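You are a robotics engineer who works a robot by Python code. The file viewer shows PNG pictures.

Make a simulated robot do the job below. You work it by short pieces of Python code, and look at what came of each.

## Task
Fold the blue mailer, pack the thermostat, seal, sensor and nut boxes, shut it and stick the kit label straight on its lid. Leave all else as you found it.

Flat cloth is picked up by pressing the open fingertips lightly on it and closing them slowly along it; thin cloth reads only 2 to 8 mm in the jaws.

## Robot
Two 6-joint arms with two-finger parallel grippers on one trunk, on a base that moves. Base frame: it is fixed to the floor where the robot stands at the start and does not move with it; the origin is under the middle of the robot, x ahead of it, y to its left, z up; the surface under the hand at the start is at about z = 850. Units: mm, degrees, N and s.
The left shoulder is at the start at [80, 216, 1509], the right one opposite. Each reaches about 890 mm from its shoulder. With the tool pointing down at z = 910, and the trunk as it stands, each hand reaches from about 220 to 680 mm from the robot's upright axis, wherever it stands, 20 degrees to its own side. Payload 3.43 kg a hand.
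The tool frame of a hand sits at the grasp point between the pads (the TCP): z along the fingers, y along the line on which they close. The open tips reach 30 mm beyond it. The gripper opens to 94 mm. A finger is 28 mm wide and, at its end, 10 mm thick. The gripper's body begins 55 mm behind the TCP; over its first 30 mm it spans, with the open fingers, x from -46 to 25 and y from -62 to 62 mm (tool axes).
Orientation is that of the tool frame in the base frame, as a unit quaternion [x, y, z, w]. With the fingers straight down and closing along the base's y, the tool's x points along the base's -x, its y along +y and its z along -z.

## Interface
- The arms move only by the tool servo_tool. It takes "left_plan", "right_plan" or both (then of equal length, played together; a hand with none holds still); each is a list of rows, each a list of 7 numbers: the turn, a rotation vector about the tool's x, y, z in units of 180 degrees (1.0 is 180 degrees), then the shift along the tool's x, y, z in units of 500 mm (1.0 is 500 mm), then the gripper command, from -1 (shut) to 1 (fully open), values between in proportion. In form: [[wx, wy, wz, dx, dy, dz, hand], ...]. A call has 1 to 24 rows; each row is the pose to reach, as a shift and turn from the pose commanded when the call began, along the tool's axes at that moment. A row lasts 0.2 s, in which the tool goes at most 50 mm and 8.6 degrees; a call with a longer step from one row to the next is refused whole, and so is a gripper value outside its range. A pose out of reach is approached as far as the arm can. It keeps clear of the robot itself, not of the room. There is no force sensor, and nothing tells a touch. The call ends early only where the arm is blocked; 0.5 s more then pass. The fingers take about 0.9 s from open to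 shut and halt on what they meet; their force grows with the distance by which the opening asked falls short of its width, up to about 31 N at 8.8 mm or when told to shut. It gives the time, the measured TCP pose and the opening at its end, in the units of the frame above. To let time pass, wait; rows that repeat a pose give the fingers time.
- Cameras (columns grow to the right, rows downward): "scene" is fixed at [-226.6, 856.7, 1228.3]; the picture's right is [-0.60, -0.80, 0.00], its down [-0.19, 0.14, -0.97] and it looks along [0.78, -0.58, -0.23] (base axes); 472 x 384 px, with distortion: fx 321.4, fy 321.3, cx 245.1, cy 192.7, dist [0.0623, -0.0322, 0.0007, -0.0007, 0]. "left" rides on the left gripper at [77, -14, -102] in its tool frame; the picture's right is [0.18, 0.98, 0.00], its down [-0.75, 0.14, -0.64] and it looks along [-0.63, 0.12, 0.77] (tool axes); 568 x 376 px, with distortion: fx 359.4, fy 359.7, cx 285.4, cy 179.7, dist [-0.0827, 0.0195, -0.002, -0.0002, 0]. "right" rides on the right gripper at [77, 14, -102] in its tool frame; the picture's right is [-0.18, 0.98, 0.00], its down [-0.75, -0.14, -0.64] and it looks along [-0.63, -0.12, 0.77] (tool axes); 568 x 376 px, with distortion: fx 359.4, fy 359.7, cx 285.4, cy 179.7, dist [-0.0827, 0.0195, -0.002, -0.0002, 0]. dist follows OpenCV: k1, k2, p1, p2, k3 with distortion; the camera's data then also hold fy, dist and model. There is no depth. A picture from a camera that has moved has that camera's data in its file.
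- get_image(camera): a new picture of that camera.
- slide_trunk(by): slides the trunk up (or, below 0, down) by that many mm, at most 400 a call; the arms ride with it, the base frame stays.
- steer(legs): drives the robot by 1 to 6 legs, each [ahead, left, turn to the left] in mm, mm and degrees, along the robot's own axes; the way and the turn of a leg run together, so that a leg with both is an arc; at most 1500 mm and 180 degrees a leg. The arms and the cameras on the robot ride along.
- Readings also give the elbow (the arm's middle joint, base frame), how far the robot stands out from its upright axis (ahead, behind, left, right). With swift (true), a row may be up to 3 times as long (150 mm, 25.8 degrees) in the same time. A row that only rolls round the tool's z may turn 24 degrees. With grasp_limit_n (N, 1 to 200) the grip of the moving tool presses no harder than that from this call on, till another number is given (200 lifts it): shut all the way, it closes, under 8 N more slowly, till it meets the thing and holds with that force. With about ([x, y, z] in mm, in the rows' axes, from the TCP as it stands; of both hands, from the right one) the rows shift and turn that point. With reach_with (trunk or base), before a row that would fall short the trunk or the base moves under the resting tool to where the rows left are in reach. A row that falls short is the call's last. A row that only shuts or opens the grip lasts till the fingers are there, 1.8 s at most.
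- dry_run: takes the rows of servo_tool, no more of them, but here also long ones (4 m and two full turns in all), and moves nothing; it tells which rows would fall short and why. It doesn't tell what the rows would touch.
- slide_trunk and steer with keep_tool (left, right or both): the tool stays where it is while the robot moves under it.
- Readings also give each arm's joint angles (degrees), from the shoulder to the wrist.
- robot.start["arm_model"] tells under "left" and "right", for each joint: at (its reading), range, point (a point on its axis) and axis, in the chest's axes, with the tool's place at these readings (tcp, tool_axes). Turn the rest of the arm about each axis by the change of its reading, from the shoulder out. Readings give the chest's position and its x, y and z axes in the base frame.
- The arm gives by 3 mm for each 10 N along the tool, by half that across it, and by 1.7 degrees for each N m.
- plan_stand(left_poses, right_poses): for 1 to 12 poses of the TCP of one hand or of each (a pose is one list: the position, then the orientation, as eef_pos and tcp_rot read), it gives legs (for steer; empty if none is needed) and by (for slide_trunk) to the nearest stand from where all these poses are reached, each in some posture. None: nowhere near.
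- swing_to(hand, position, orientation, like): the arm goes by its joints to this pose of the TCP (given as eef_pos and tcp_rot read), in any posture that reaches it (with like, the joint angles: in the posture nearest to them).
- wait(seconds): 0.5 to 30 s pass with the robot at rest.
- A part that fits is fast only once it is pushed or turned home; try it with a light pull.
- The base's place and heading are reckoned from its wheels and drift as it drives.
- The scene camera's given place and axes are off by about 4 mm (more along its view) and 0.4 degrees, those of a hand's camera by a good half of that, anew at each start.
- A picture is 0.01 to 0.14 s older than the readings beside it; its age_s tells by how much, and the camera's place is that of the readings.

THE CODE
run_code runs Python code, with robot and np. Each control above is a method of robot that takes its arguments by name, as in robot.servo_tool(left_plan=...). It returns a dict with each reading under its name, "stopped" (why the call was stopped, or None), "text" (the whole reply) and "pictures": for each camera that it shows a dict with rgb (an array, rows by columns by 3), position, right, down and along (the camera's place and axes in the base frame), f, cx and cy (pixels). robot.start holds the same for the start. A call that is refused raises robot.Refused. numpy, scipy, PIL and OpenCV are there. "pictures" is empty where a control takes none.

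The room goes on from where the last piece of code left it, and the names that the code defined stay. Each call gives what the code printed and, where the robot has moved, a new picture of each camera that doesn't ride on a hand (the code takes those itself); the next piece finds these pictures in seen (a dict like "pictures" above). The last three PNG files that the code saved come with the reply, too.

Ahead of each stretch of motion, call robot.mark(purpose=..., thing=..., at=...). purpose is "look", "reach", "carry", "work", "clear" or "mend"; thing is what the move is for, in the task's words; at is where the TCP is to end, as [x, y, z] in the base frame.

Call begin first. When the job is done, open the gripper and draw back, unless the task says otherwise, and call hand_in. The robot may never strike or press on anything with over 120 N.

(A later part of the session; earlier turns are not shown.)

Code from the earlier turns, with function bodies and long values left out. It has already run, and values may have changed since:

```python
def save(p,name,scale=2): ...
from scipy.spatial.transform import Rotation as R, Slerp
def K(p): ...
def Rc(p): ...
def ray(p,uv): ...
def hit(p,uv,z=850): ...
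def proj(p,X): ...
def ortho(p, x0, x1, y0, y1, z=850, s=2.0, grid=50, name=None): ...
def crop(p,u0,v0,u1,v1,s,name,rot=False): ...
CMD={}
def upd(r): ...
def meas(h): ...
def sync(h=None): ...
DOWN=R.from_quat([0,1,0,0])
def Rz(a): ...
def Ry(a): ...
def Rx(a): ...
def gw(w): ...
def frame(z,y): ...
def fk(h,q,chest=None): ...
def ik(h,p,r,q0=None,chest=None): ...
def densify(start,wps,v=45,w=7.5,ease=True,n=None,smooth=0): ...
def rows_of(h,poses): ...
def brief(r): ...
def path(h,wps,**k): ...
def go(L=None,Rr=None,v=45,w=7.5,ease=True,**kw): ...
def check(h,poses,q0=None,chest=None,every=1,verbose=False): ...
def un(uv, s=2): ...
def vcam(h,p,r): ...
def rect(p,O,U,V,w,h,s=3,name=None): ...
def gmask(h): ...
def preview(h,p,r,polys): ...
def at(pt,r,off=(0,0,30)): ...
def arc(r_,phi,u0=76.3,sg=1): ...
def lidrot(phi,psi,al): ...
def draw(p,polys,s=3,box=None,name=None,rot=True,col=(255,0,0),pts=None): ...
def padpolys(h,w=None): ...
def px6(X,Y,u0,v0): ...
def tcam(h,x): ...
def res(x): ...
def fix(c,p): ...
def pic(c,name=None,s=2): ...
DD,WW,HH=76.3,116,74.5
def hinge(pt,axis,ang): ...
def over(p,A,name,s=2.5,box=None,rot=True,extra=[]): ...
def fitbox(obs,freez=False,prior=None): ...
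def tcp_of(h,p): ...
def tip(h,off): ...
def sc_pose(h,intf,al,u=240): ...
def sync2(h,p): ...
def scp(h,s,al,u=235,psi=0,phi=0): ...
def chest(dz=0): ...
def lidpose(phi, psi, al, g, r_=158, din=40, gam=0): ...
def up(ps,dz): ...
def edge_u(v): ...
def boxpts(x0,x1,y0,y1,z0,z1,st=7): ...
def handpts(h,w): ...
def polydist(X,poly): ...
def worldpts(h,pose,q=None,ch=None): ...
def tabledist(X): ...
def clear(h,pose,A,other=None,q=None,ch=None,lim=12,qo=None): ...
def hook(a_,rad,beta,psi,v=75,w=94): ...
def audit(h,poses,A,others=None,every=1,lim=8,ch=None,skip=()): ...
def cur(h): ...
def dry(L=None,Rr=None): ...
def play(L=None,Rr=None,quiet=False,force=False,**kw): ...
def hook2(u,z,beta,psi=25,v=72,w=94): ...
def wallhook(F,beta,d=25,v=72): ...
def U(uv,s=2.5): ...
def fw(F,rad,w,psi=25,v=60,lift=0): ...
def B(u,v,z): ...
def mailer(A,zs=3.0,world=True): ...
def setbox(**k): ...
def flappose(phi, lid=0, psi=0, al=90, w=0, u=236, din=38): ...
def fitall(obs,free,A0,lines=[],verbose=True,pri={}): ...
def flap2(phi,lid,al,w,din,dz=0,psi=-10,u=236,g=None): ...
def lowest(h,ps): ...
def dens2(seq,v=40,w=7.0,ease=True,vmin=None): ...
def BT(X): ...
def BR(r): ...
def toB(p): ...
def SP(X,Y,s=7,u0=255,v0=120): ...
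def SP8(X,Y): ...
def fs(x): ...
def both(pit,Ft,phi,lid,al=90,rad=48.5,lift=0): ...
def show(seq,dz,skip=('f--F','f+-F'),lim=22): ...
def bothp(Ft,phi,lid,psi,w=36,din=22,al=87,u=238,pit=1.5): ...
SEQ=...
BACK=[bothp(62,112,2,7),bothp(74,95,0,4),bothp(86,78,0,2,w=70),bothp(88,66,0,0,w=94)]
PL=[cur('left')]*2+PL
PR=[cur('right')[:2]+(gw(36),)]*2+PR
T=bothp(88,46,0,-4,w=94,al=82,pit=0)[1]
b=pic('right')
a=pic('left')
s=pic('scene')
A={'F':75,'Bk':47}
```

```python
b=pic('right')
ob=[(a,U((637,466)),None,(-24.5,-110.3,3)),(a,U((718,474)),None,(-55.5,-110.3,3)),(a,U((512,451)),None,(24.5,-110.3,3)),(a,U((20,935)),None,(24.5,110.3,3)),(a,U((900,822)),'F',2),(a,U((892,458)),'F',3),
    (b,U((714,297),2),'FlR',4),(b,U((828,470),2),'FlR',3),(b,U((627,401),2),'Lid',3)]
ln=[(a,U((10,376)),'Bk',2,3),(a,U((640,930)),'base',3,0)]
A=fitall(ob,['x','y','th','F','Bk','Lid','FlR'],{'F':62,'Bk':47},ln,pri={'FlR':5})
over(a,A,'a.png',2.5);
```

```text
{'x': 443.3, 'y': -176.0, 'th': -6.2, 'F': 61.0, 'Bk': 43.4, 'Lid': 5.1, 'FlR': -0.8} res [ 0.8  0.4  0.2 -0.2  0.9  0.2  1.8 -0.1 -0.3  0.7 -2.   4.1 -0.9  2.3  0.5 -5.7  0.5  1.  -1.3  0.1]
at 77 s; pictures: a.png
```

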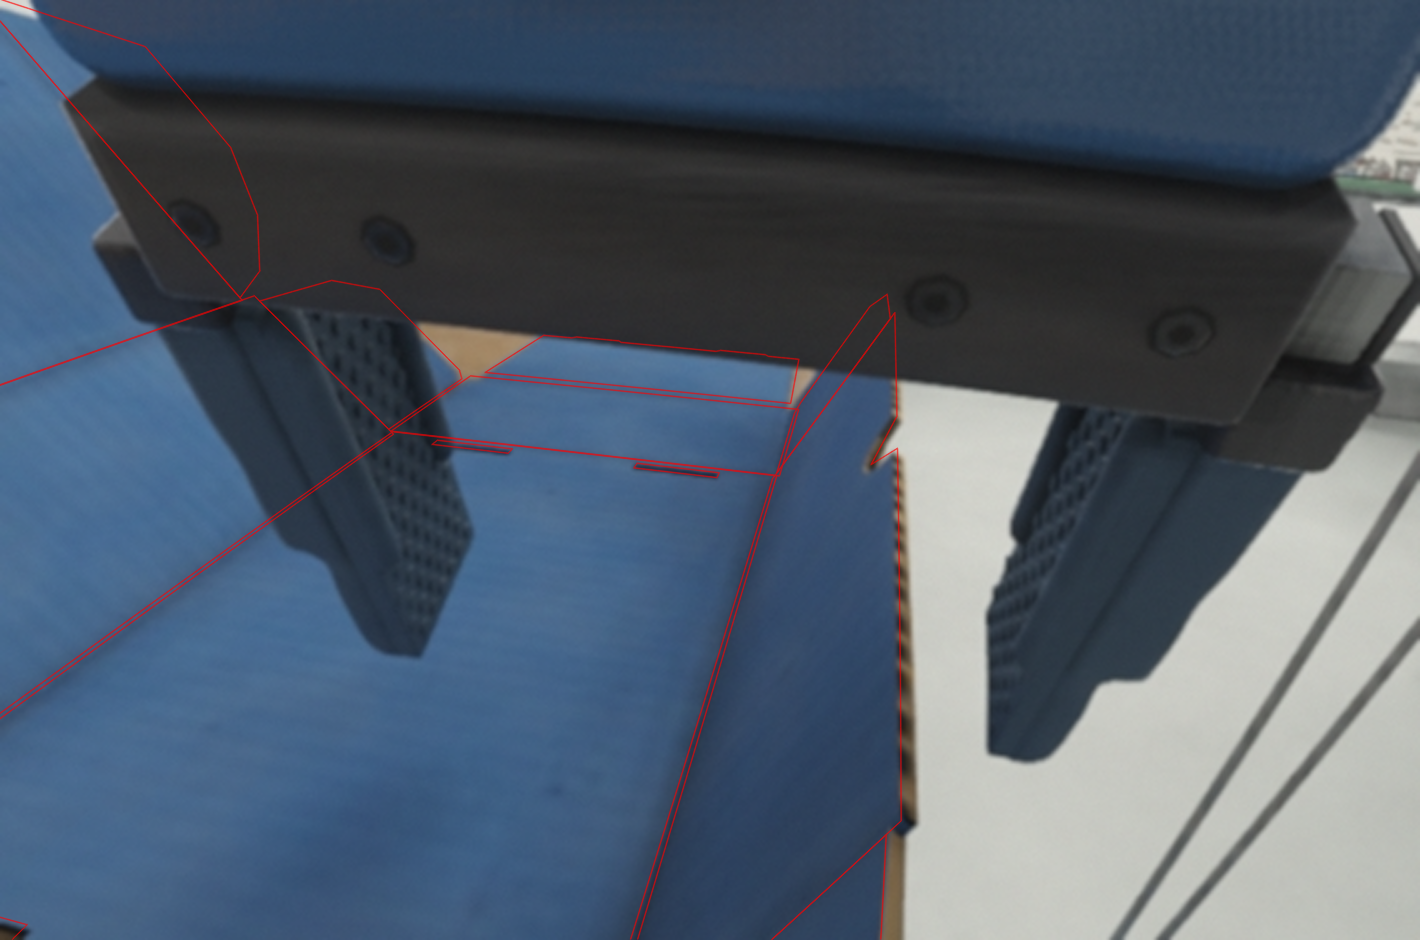

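```python
setbox(lift=0,pit=0,rol=0)
LH=at((0,232,-2),Rx(-25)*Rz(-90)*DOWN,(14,0,30))+(1.0,)
def lidpush(phi,psi,r_=158,v=-143,yaw=0):
    u,z=arc(r_,phi); f=np.radians(phi); n=np.array([-np.sin(f),0,np.cos(f)])
    return at(np.array([u,v,z])-1.5*n,Rz(yaw)*Ry(-90)*Rz(psi)*Rx(88)*DOWN,(14,-47,30))+(1.0,)
KEY=[(65,flap2(62,4,85,94,22,0,psi=2,u=236)),(85,flap2(83,3,87,94,24,0,psi=10,u=238)),(104,lidpush(104,20)),(122,lidpush(122,30)),(140,lidpush(140,40)),(156,lidpush(156,48)),(172,lidpush(172,54))]
ch=chest(90); q=None
print(ik('right',*CMD['right'],chest=ch),ik('left',*LH[:2],chest=ch))
for phi,ps in KEY:
    q,e=ik('right',ps[0],ps[1],q,ch); A_={'Bk':phi-3,'Lid':4,'F':61 if phi<160 else 22}
    print(phi,np.round(ps[0]),np.round(q),round(e),np.round(fk('right',q,ch)[2][3]),clear('right',ps,A_,LH,q,ch,15),clear('left',LH,A_,lim=25)[:0],[x for x in clear('left',LH,A_,lim=25) if 'iL' not in x and 'table' not in x])
```

```text
(array([ 19.8,  19.2,   0. ,  52.7,  85.3, -95.6, -64.4]), np.float64(8.118671336561285e-13)) (array([  18.6,    3.6,    0. ,   84.8,   23. ,  -98.5, -112.8]), np.float64(1.0732149971411569e-11))
65 [ 529. -361. 1013.] [  22.   11.    0.   69.   84. -101.  -78.] 0 [ 212. -446. 1123.] ['f--FlR 3'] [] ['f+-oL 17', 'f--oL 17']
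85 [ 472. -354. 1016.] [  24.    1.    0.   85.   78. -105.  -93.] 0 [ 155. -424. 1110.] ['f--FlR 2'] [] ['f+-oL 17', 'f--oL 17']
104 [ 417. -339. 1028.] [  24.   -9.    0.  104.   71. -107.  -92.] 0 [  98. -398. 1108.] ['f--FlR 0'] [] ['f+-oL 17', 'f--oL 17']
122 [ 372. -330. 1013.] [  23.  -17.    0.  114.   61. -106.  -93.] 0 [  52. -379. 1115.] ['f--FlR 0'] [] ['f+-eBL 25', 'f+-oL 17', 'f--oL 17']
140 [ 335. -321.  983.] [  19.  -24.    0.  119.   50. -101.  -95.] 0 [  10. -369. 1126.] ['f--FlR 1'] [] ['f+-eBL 22', 'f+-oL 17', 'f--oL 17']
156 [ 312. -314.  948.] [ 13. -28.   0. 118.  42. -93. -95.] 0 [ -18. -374. 1135.] ['f--FlR 0'] [] ['f+-eBL 21', 'f+-oL 17', 'f--oL 17']
172 [ 300. -310.  906.] [  7. -30.   0. 114.  36. -84. -94.] 0 [ -30. -387. 1139.] ['f--FlR 0'] [] ['f+-eBL 21', 'f+-oL 17', 'f--oL 17']
at 77 s; pictures: none, as the robot has not moved
```

```python
robot.mark(purpose='reach',thing='left side wall of the mailer',at=LH[0].tolist())
r=robot.slide_trunk(by=90,keep_tool='right'); upd(r); brief(r)
a=pic('left'); sync2('left',a)
PL=path('left',[(LH[0]+[-15,-25,75],LH[1],1.0),(LH[0]+[0,0,14],None,None),LH+(7,)]); audit('left',PL,A,lim=10,skip=('f+-iL','f--iL','f+-table','f--table'))
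PR=path('right',[k[1]+(30,) for k in KEY]); print(len(PR)); dry(None,PR)
play(PL); print(tip('left',(14,0,30)))
```

```text
t=79.2 stop=None
 l [ 368.3  -98.  1015.7] w=93.8 err=[ 0.5 -1.3 89.6] 0.4deg q=[  -8.  -15.    0.  127.   26. -107.  -78.]
 r [ 580.6 -362.9  997.3] w=93.6 err=[-0.4 -0.6 -1.3] 0.3deg q=[ 20.  19.   0.  53.  85. -96. -64.]
reading vs picture [ 1.3 -1.1  0.8] [-0.  -0.1 -0. ]
left 9 rows, ik 0.0 min [  -4.  -14.    0.   85.   23. -110. -113.] max [ 18.   3.   0. 125.  27. -98. -82.] step 9.0
19
dry: every row is in reach 
dry: every row is in reach 
t=81.3 stop=None
 l [470.7  55.9 886. ] w=93.8 err=[2.3 1.2 4.9] 0.1deg q=[  19.    4.    0.   85.   23.  -99. -113.]
 r [ 580.1 -362.9  998.7] w=93.7 err=[-0.9 -0.6  0.1] 0.4deg q=[ 20.  19.   0.  53.  85. -96. -65.]
[  2.2 233.5   2.9]
at 81 s; pictures: scene
```

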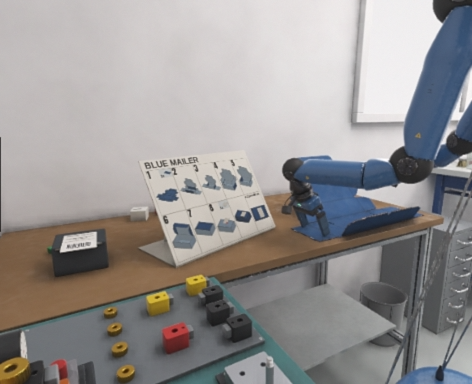

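```python
robot.mark(purpose='work',thing='back wall and lid of the mailer',at=PR[-1][0].tolist())
play(None,PR)
A={'Bk':168,'Lid':4,'F':25}
a=pic('left'); b=pic('right'); s=pic('scene'); over(a,A,'a.png',2); over(b,A,'b.png',2); over(s,A,'c.png',s=7,box=(270,130,450,260),rot=False);
```

```text
dry: every row is in reach 
t=85.5 stop=None
 l [470.8  56.2 885.9] w=93.8 err=[2.4 1.5 4.8] 0.6deg q=[  19.    4.    0.   85.   23.  -99. -113.]
 r [ 300.9 -311.9  906.7] w=94.1 err=[ 0.8 -2.3  0.6] 1.6deg q=[  8. -30.   0. 115.  36. -83. -96.]
at 86 s; pictures: scene, a.png, b.png, c.png
```

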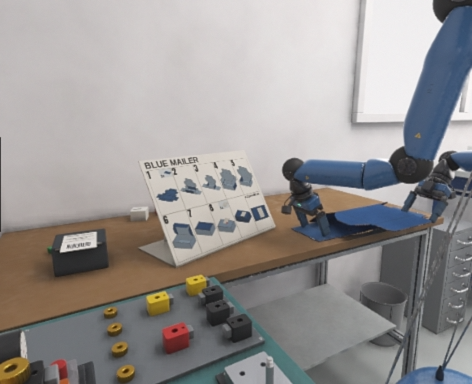

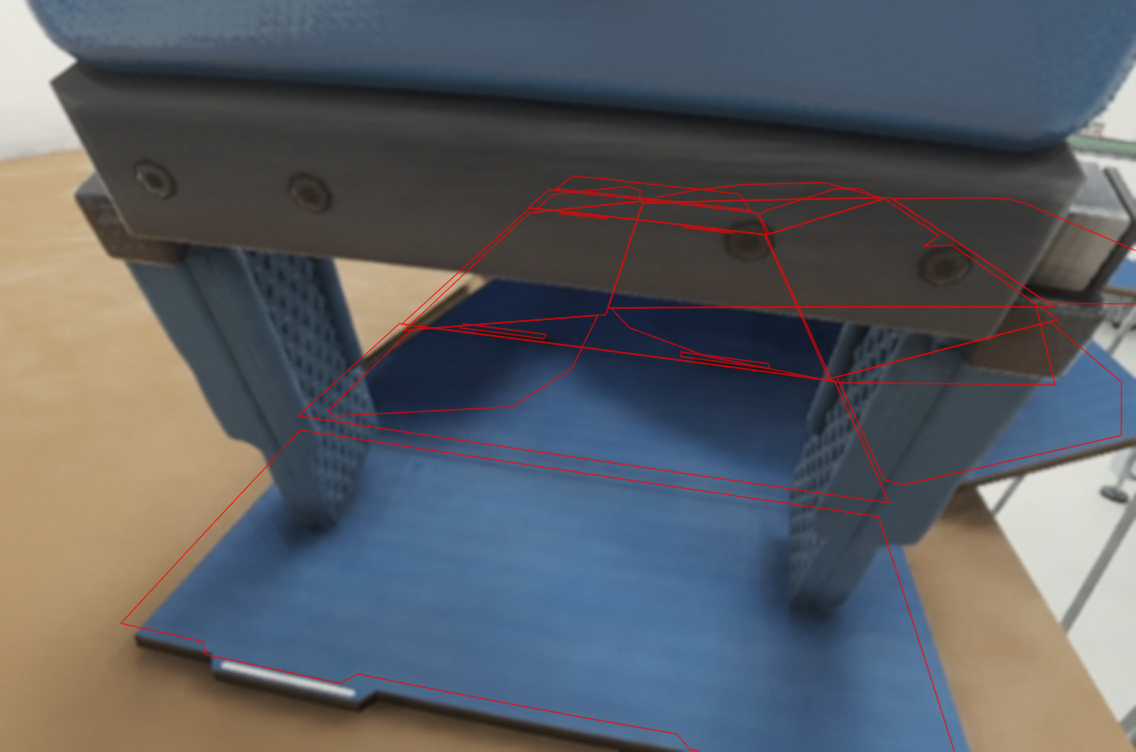

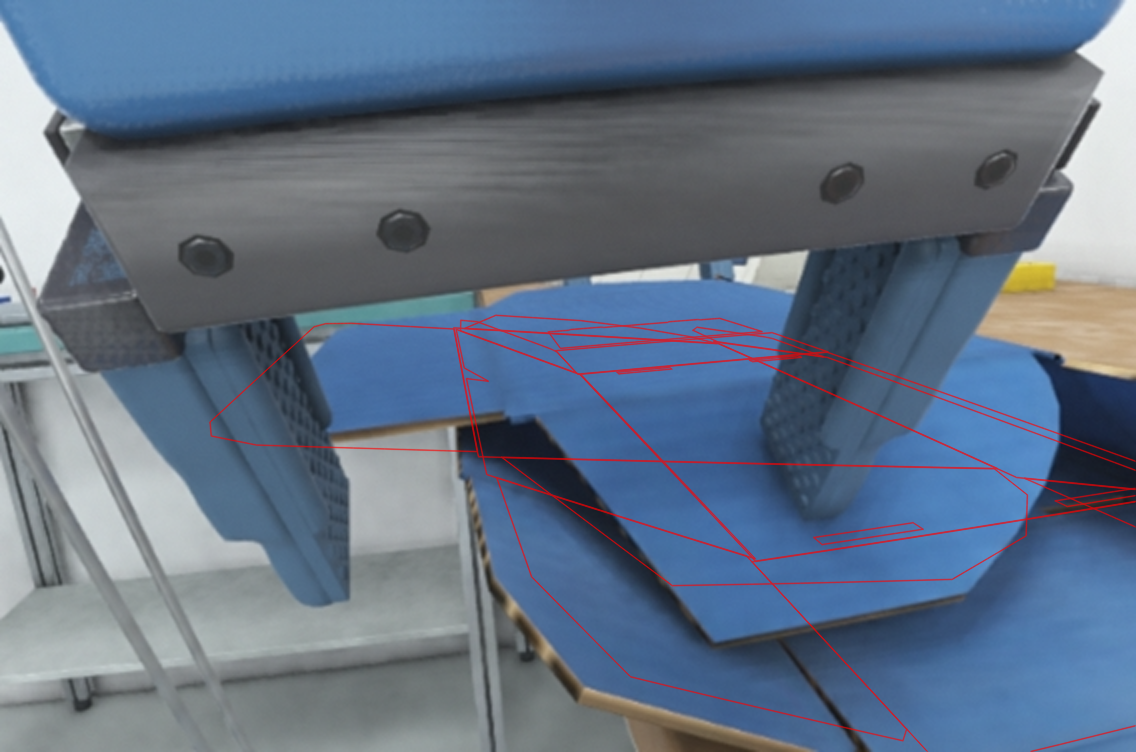

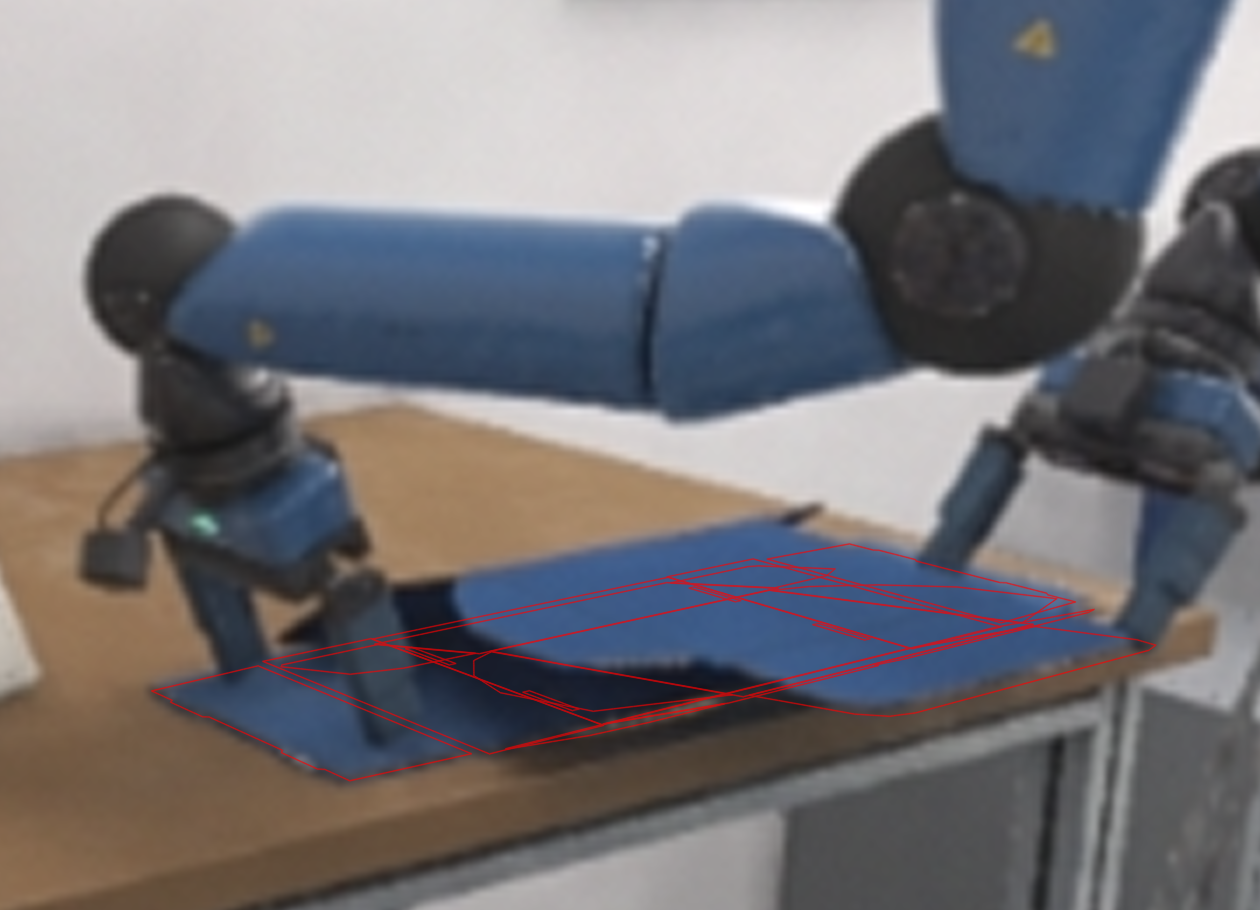

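```python
def SPc(X,Y,box=(270,130),s=7): return SP(X,Y,s,*box)
ob=[(a,U((136,634),2),'iL',2),(b,U((711,642),2),'FlR',4),(b,U((965,594),2),'FlR',3),(b,U((506,414),2),'Lid',3),(b,U((1060,357),2),'Bk',3),(b,U((580,688),2),'eFR',3),(b,U((461,455),2),'F',6),(b,U((780,641),2),None,(-78,-115.5,3)),(a,U((370,690),2),'iL',6),
    (s,SPc(820,508),'eBR',3),(s,SPc(458,578),'Lid',1),(s,SPc(277,636),'eBL',2)]
A=fitall(ob,['x','y','th','F','Bk','Lid','FlR','eBL','eBR'],{'F':25,'Bk':150,'Lid':25,'FlR':15},pri={'eBL':5,'eBR':5})
over(a,A,'a.png',2); over(b,A,'b.png',2); over(s,A,'c.png',s=7,box=(270,130,450,260),rot=False);
```

```text
{'x': 438.9, 'y': -174.5, 'th': -6.5, 'F': 23.2, 'Bk': 139.2, 'Lid': 42.4, 'FlR': 30.8, 'eBL': -8.7, 'eBR': -5.4} res [  0.8   2.4   0.3   0.6   2.7   1.1  -5.5  -1.4   0.8   0.7  -3.1   1.2   0.2 -13.8  26.3  40.   -2.4   4.2   0.2   0.6   2.2   0.6  -0.1   1. ]
at 86 s; pictures: a.png, b.png, c.png
```

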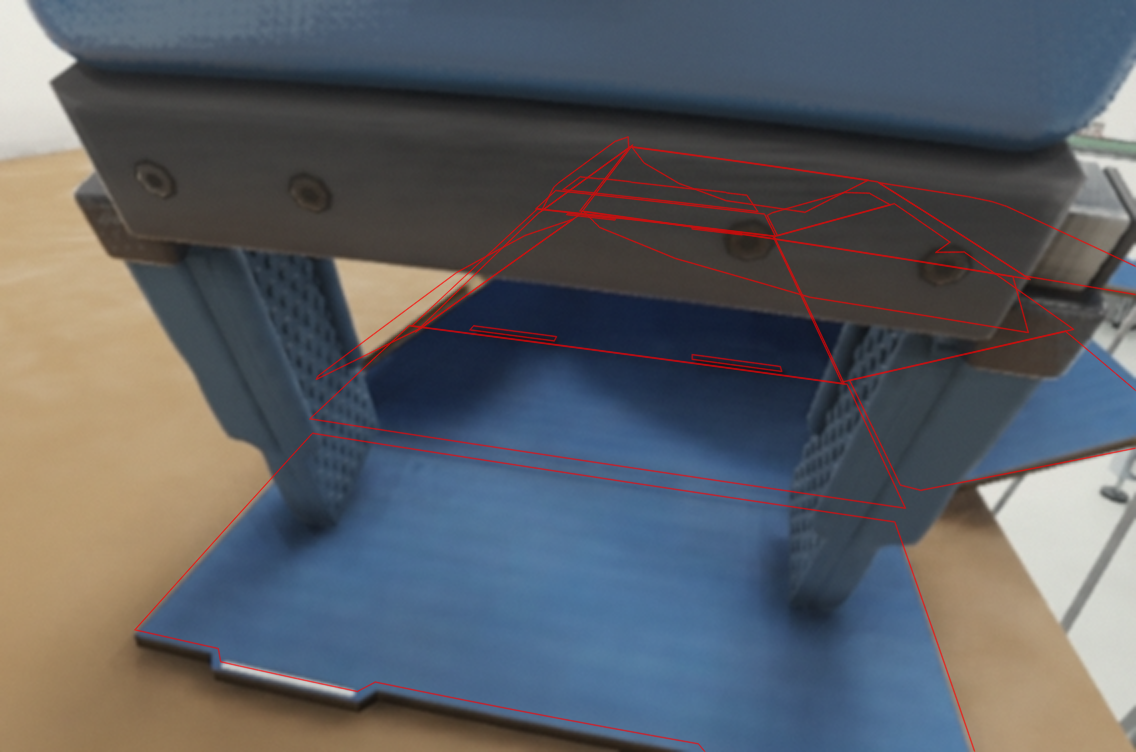

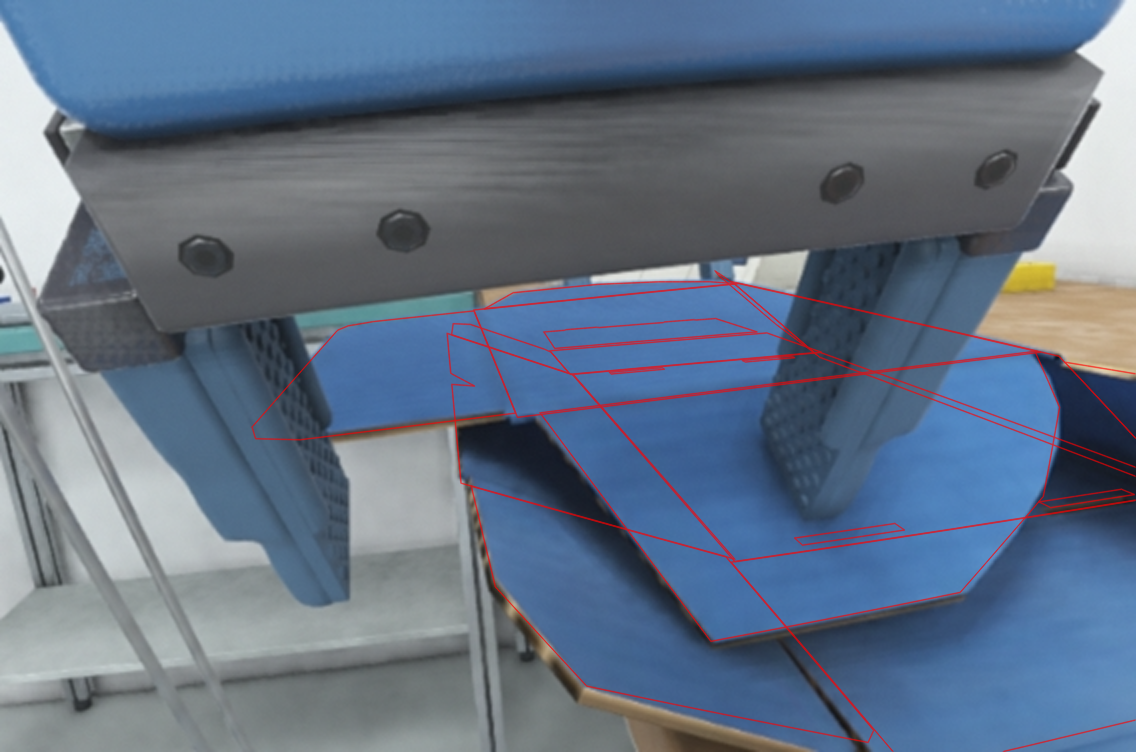

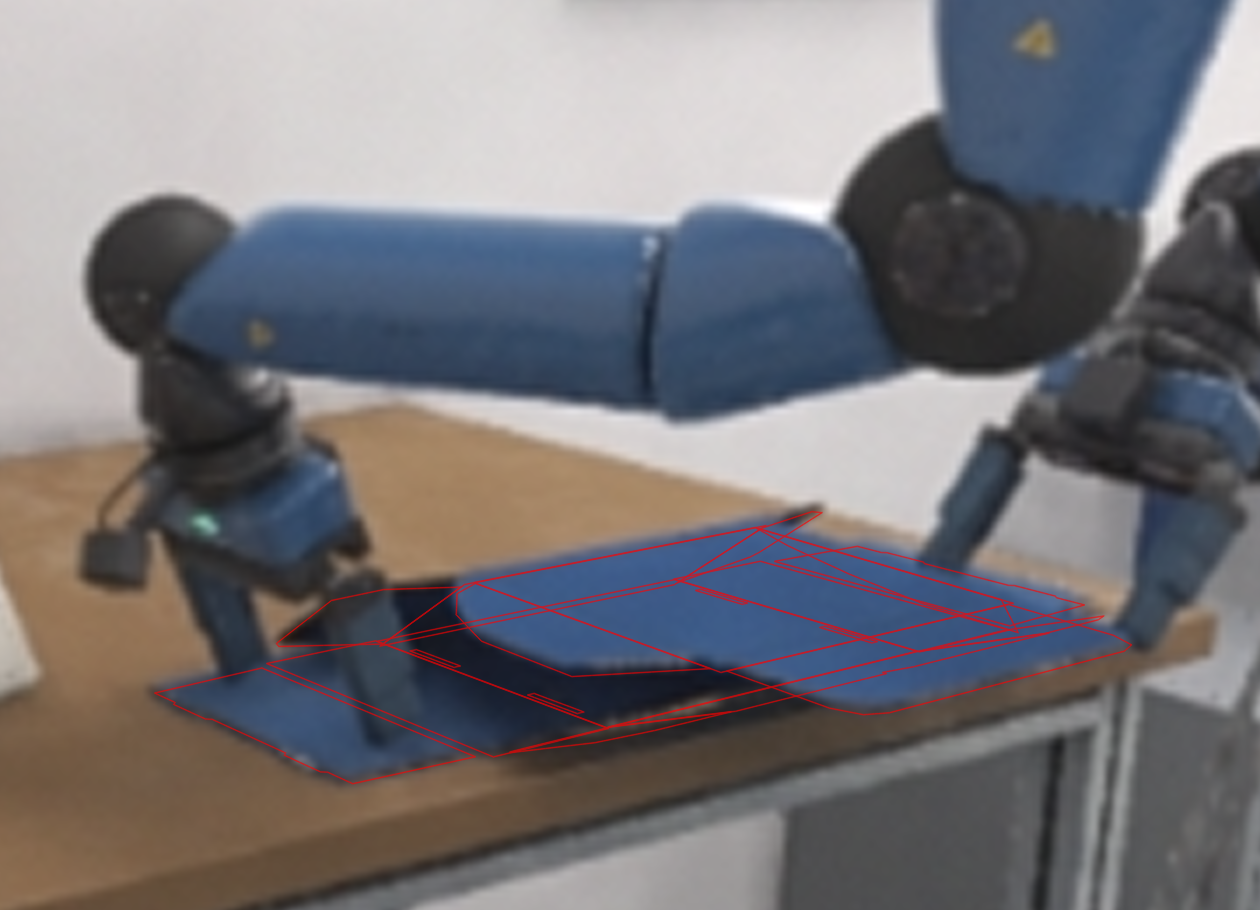

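```python
PR=path('right',[k[1]+(38,) for k in KEY[-2::-1]]+[flap2(48,8,84,94,22,0,psi=-2,u=236)+(25,)])
robot.mark(purpose='clear',thing='back wall and lid of the mailer',at=PR[-1][0].tolist())
play(None,PR)
A={'Bk':62,'Lid':18,'F':55,'FlR':10}
a=pic('left'); b=pic('right'); s=pic('scene'); over(a,A,'a.png',2); over(b,A,'b.png',2); over(s,A,'c.png',s=7,box=(255,110,435,250),rot=False);
```

```text
dry: every row is in reach 
t=89.2 stop=None
 l [470.8  56.3 885.9] w=93.8 err=[2.4 1.6 4.8] 0.5deg q=[  19.    4.    0.   85.   23.  -99. -113.]
 r [ 554.3 -363.  1002.4] w=93.1 err=[-1.1 -0.3  0.2] 0.4deg q=[ 21.  15.   0.  59.  86. -98. -73.]
at 89 s; pictures: scene, a.png, b.png, c.png
```

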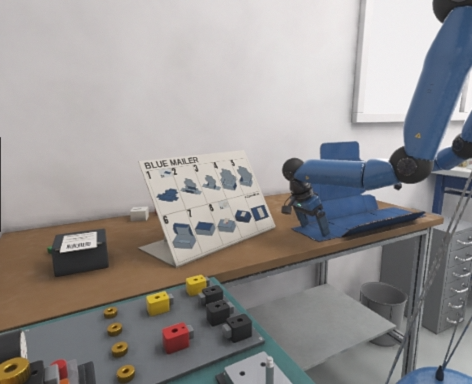

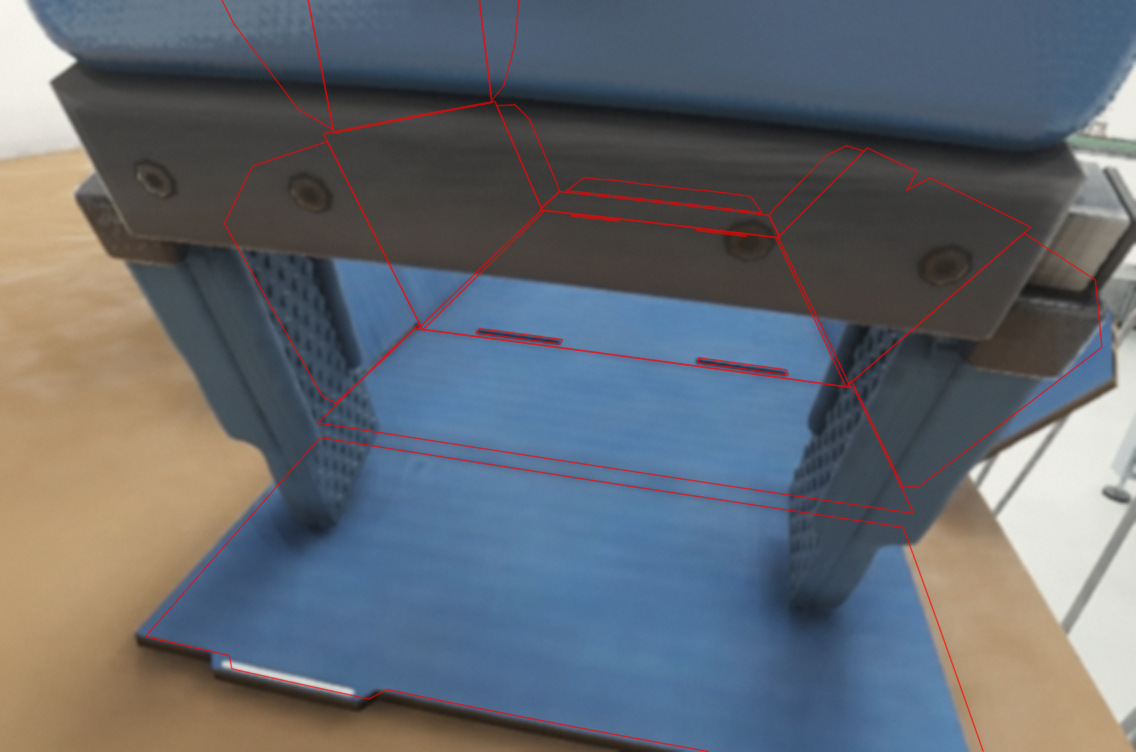

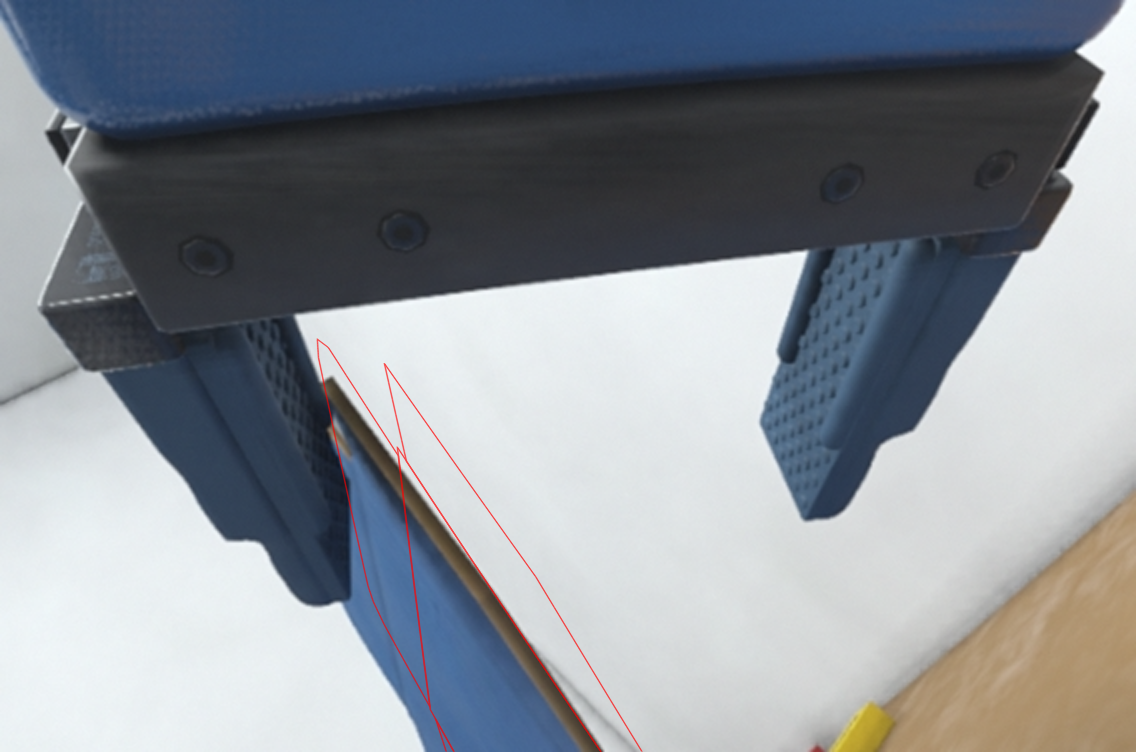

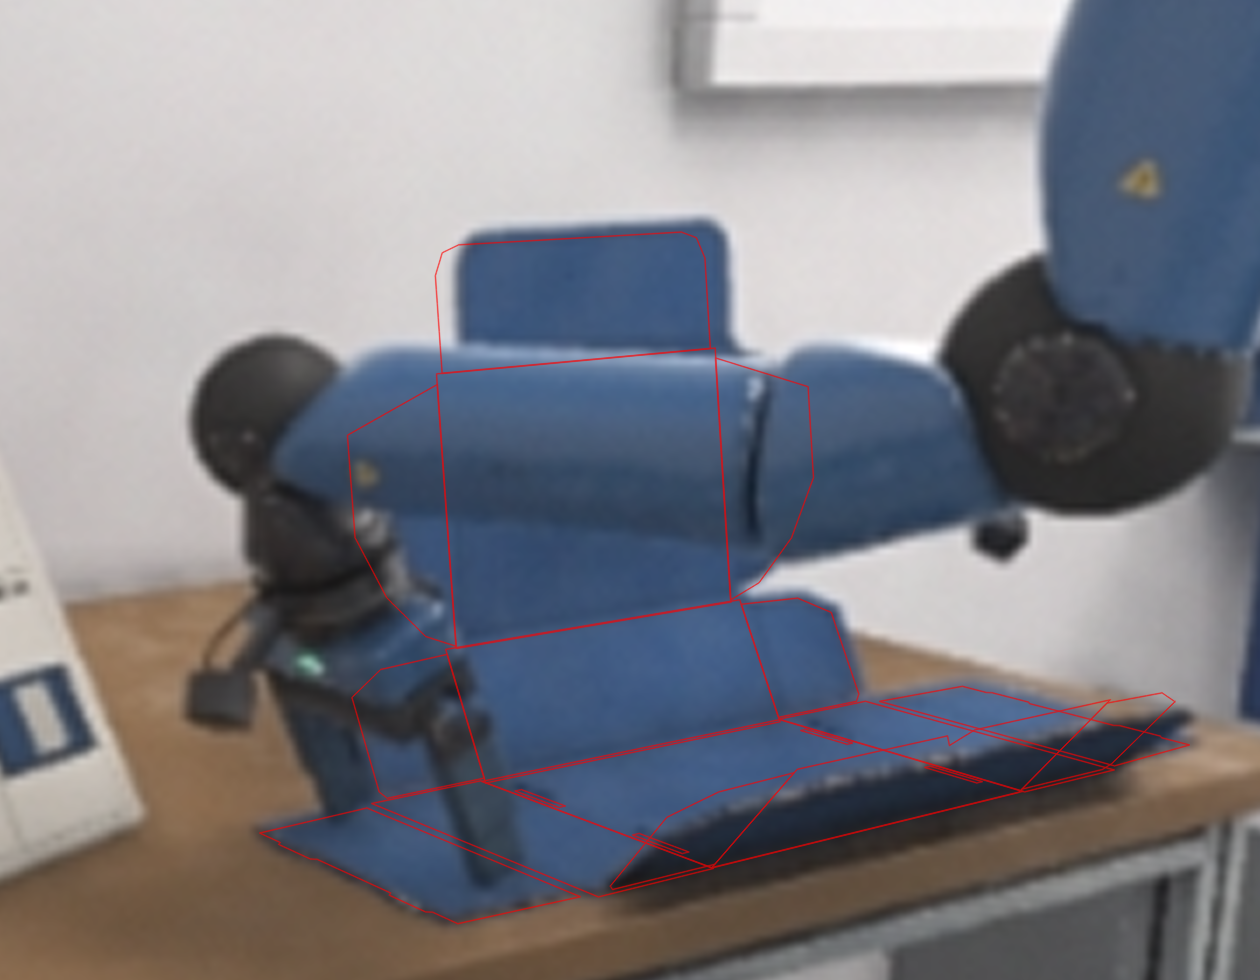

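```python
T=at((40,-262,125),Ry(-90)*Rz(22)*Rx(88)*DOWN,(0,0,30))+(gw(60),)
PR=path('right',[(B(*(toB(CMD['right'][0])+[-22,-48,8])),None,None,30),T]); audit('right',PR,{'Bk':62,'Lid':23,'F':43,'FlR':20})
robot.mark(purpose='clear',thing='back wall and lid of the mailer',at=T[0].tolist())
play(None,PR)
A={'Bk':66,'Lid':24,'F':43,'FlR':18}
a=pic('left'); b=pic('right'); s=pic('scene'); over(b,A,'b.png',2.5); over(s,A,'c.png',s=7,box=(255,110,435,250),rot=False);
```

```text
r 0 [ 131. -186.  154.]  ['f+-FlR 0']
   r 7 [  45. -284.  138.] IK 6 []
   r 8 [  39. -290.  136.] IK 9 []
right 9 rows, ik 8.6 min [  23.    5.    0.   60.   64. -115. -106.] max [  39.   15.    0.   82.   85. -100.  -71.] step 6.0
dry: right hand would fall short: row 8, 9 (row 8: joint 5 at its end (1 is at the shoulder); short by 17.0 mm and 6.0 degrees; the last pose is in reach with the trunk moved by -550.0 mm; with reach_with the robot looks for a place from which the rows are in reach) 
Traceback (most recent call last):
  File "code70", line 5, in <module>
    play(None,PR)
    ~~~~^^^^^^^^^
  File "code37", line 13, in play
    if not force and not dry(plans.get('left'),plans.get('right')): raise RuntimeError('dry run failed; nothing moved')
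                                                                    ^^^^^^^^^^^^^^^^^^^^^^^^^^^^^^^^^^^^^^^^^^^^^^^^^^^
RuntimeError: dry run failed; nothing moved
at 89 s; pictures: scene
```

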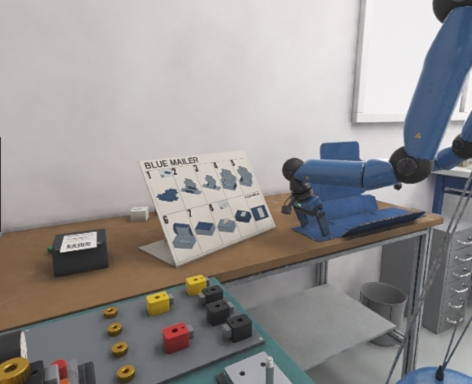

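```python
def zx(z,x):
    z=np.array(z,float);z/=np.linalg.norm(z);x=np.array(x,float);x-=z*(x@z);x/=np.linalg.norm(x)
    return R.from_matrix(np.array([x,np.cross(z,x),z]).T)
def earpose(wall,sg,phi,e,gam,r_,a_,w,back=0,camin=False,off=0):
    k=1 if wall=='B' else -1; f=np.radians(phi); ee=np.radians(e); g=np.radians(gam)
    rad=np.array([k*np.cos(f),0,np.sin(f)]); n=np.array([-k*np.sin(f),0,np.cos(f)]); al=np.cos(ee)*np.array([0,sg,0])+np.sin(ee)*n
    ne=-np.sin(ee)*np.array([0,sg,0])+np.cos(ee)*n
    z=-(np.cos(g)*al+np.sin(g)*rad); x=(np.sin(g)*al-np.cos(g)*rad)*(-1 if camin else 1)
    pt=np.array([k*DD,sg*114.5,1.5])+rad*r_+al*a_-z*back+ne*off
    return at(pt,zx(z,x))+(gw(w) if w>0 else -1.,)
def show2(seq,dz=0,lim=12,skip=()):
    ql=qr=None; ch=chest(dz)
    for l,r_,A_ in seq:
        ql,el=ik('left',l[0],l[1],ql,ch); qr,er=ik('right',r_[0],r_[1],qr,ch)
        print('R',np.round(qr),round(er),[x for x in clear('right',r_,A_,l,qr,ch,lim,qo=ql) if not x.startswith(skip)],'| L',np.round(ql),round(el),[x for x in clear('left',l,A_,None,ql,ch,lim) if not x.startswith(skip)])
A0={'Bk':64,'Lid':24,'F':43,'FlR':18}
def be(eL,eR,phi=64,w=0,back=0,gam=40): return earpose('B',1,phi,eL,gam,29,28,w,back),earpose('B',-1,phi,eR,gam,29,28,w,back),dict(A0,Bk=phi,eBL=eL,eBR=eR)
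SK=('f+-eB','f--eB')
for dz in (0,33): show2([be(0,0,w=50,back=65),be(0,0),be(30,30),be(60,60),be(88,88),be(75,128),be(128,70)],dz,skip=SK); print()
```

```text
R [  19.   23.    0.   54.   46. -108.  -88.] 0 [] | L [  16.   47.    0.   12.   38.  -99. -107.] 9 []
R [  13.   21.    0.   51.   48. -100.  -88.] 0 [] | L [  12.   43.    0.   12.   40.  -94. -107.] 7 []
R [ 10.   1.   0.  87.  42. -87. -56.] 0 ['body-FlR 3'] | L [ 14.  46.   0.   2.  45. -81. -95.] 64 ['body-FlL 11']
R [ -4. -10.   0. 104.  20. -72. -17.] 0 ['body-FlR 4'] | L [ 10.  45.   0.   2.  43. -69. -71.] 135 []
R [-23.  -9.   0. 105. -10. -74.  28.] 0 [] | L [-14.  49.   0.   2.  -4. -60.  10.] 172 ['arm-Lid 1', 'arm-Tuck 0', 'arm-FlL 3']
R [-37.   9.   0.  81. -32. -98.  72.] 0 ['f+-Bk 9', 'body-Lid 0', 'wrist-OTHER 30'] | L [  2.  47.   0.   2.  30. -63. -43.] 164 []
R [-11. -11.   0. 106.   9. -70.  -1.] 0 ['body-FlR 8', 'body-OTHER 2', 'wrist-OTHER 23'] | L [-35.  47.   0.   2. -41. -76.  86.] 98 ['f--Bk 9', 'body-Lid 0', 'arm-Lid 0', 'arm-Tuck 1', 'arm-FlR 12']

R [  19.   27.    0.   42.   45. -102.  -94.] 0 [] | L [  16.   45.    0.   12.   37.  -94. -109.] 23 []
R [ 13.  26.   0.  37.  47. -93. -95.] 0 [] | L [  12.   41.    0.   12.   40.  -89. -108.] 22 []
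R [ 10.   2.   0.  79.  42. -83. -60.] 0 ['body-FlR 3'] | L [ 14.  43.   0.   2.  45. -76. -96.] 48 ['body-FlL 11']
R [ -4. -10.   0.  97.  21. -66. -20.] 0 ['body-FlR 4'] | L [ 10.  42.   0.   2.  45. -63. -74.] 118 []
R [-23.  -8.   0.  98. -11. -68.  29.] 0 [] | L [-15.  46.   0.   2.  -5. -51.  11.] 155 ['arm-Lid 1', 'arm-Tuck 0', 'arm-FlL 2']
R [-37.  10.   0.  74. -32. -92.  75.] 0 ['f+-Bk 9', 'body-Lid 0', 'wrist-OTHER 30'] | L [  3.  44.   0.   2.  33. -55. -47.] 146 ['arm-FlL 10']
R [-11. -11.   0. 100.   9. -64.  -2.] 0 ['body-FlR 8', 'body-OTHER 2', 'wrist-OTHER 23'] | L [-35.  44.   0.   2. -42. -71.  88.] 81 ['f--Bk 9', 'body-Lid 0', 'arm-Lid 11', 'arm-Tuck 10']
at 89 s; pictures: none, as the robot has not moved
```

```python
ps=pic('scene','s.png',2); pl=pic('left','l.png',2); pr=pic('right','r.png',2)
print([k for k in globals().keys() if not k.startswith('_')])
```

```text
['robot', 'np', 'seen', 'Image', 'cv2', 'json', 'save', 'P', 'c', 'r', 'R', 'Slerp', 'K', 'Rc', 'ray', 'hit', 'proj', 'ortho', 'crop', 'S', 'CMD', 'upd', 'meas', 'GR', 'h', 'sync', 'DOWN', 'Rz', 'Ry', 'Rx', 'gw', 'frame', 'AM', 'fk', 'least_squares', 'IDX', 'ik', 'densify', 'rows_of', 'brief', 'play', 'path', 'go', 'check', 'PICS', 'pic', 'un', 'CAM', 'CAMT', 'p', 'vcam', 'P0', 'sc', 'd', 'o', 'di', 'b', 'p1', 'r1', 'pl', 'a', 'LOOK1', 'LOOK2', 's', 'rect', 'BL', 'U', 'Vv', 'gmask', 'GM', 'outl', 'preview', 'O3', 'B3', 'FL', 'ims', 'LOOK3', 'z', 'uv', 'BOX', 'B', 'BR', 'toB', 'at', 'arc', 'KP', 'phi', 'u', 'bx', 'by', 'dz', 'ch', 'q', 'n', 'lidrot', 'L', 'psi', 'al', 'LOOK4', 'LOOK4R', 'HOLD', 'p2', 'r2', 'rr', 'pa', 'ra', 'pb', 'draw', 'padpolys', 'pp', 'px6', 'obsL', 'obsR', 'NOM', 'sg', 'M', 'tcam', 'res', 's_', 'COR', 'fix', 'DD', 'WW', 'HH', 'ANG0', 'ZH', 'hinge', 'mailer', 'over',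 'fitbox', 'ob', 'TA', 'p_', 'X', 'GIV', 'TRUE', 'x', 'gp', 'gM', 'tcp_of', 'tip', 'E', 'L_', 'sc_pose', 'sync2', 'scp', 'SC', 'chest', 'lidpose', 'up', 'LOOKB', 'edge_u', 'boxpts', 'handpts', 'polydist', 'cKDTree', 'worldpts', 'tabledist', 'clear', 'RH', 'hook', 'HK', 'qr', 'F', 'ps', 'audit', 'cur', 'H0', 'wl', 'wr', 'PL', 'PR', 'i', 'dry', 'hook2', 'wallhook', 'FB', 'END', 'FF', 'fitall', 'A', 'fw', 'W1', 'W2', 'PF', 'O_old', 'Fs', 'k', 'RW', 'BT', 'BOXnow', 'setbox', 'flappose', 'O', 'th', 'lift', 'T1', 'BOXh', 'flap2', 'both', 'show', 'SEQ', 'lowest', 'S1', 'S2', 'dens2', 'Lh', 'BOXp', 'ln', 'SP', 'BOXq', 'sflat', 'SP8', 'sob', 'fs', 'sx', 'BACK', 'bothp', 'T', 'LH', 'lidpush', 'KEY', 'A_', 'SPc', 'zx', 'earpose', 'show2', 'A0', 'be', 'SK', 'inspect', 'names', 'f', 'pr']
at 89 s; pictures: s.png, l.png, r.png
```

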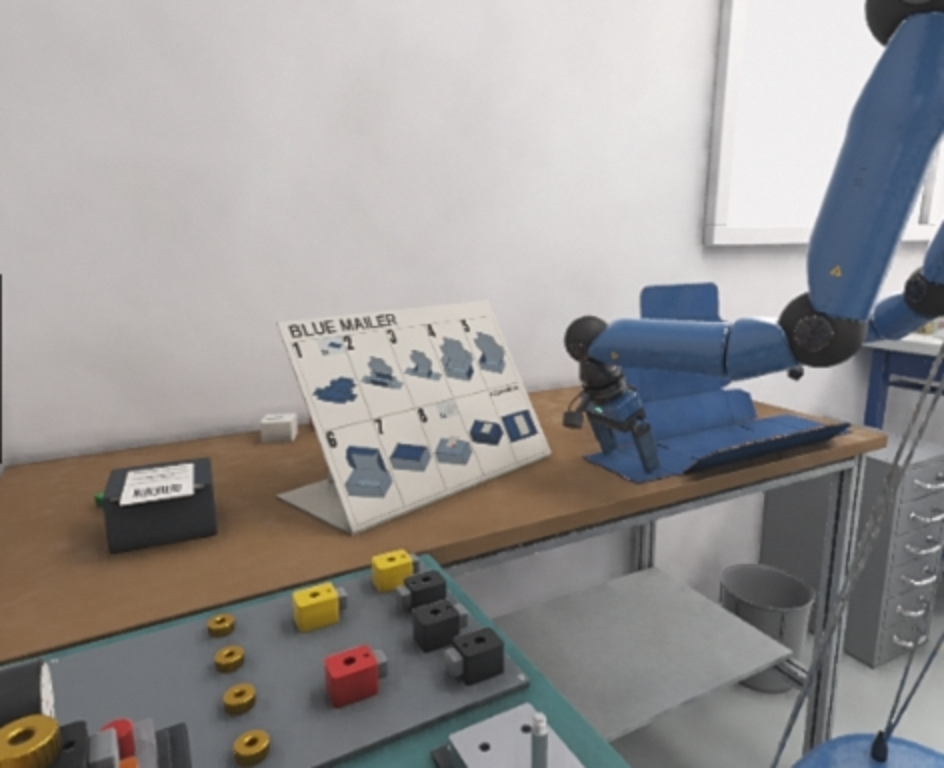

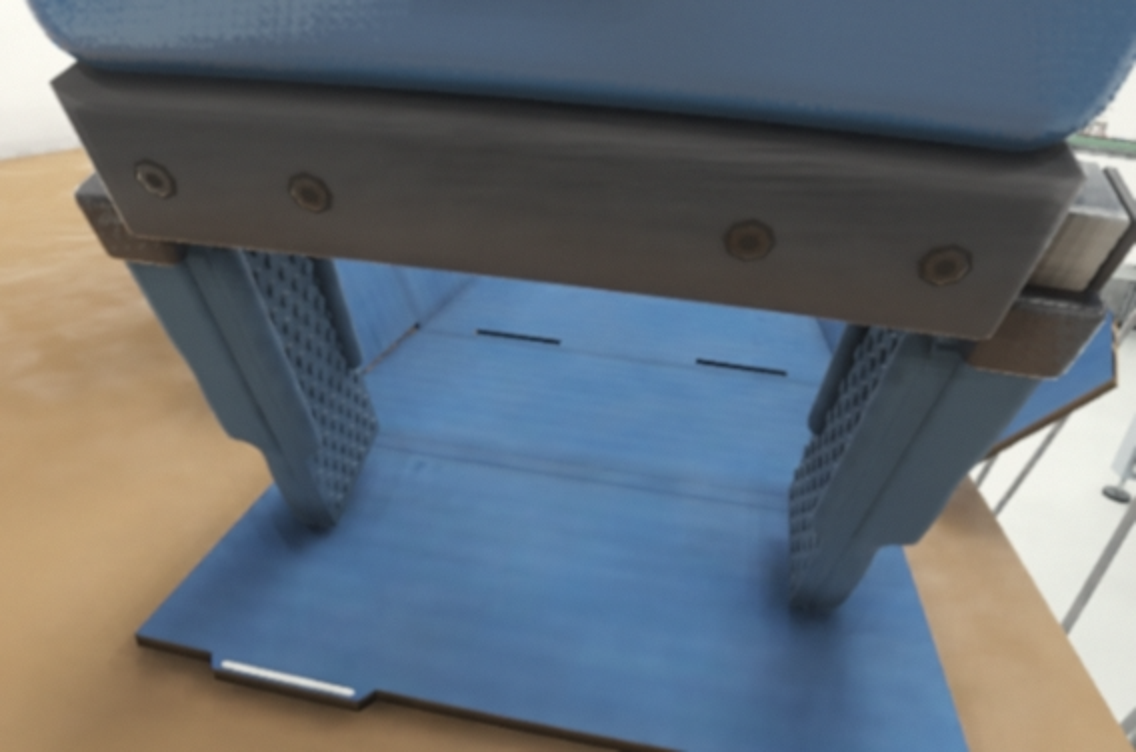

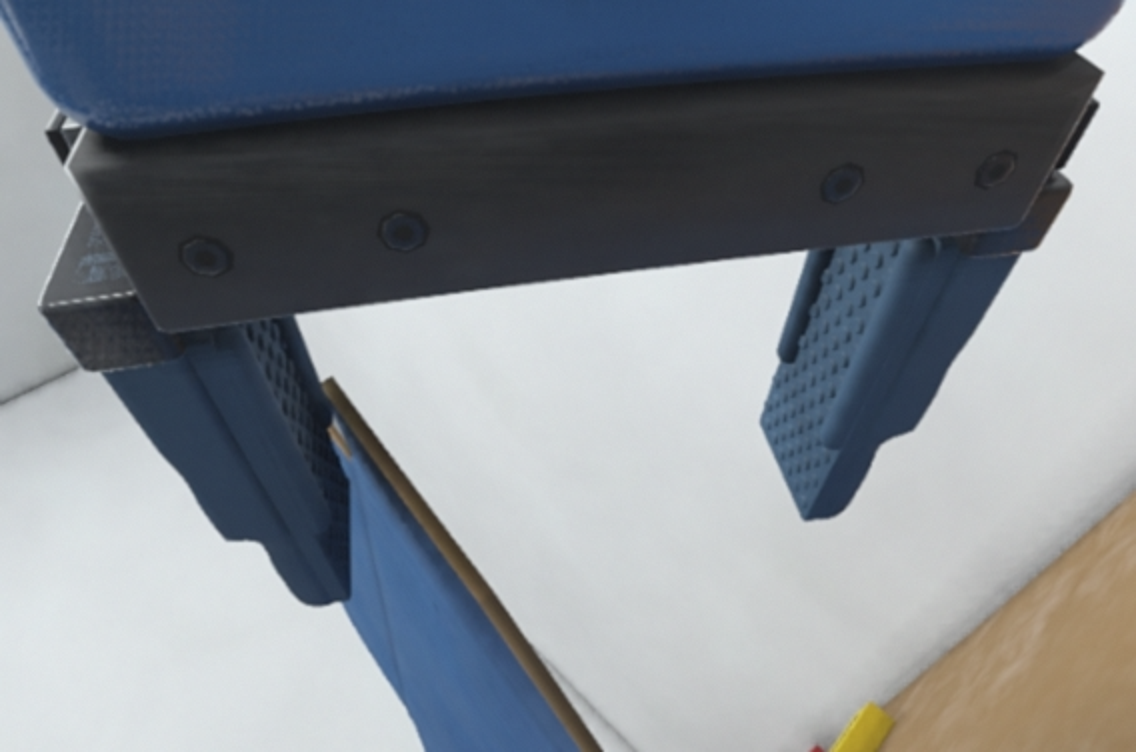

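```python
over(ps,A0,'s.png',5,(270,120,472,260),False); over(pl,A0,'l.png',2); over(pr,A0,'r.png',2)
```

```text
at 89 s; pictures: s.png, l.png, r.png
```

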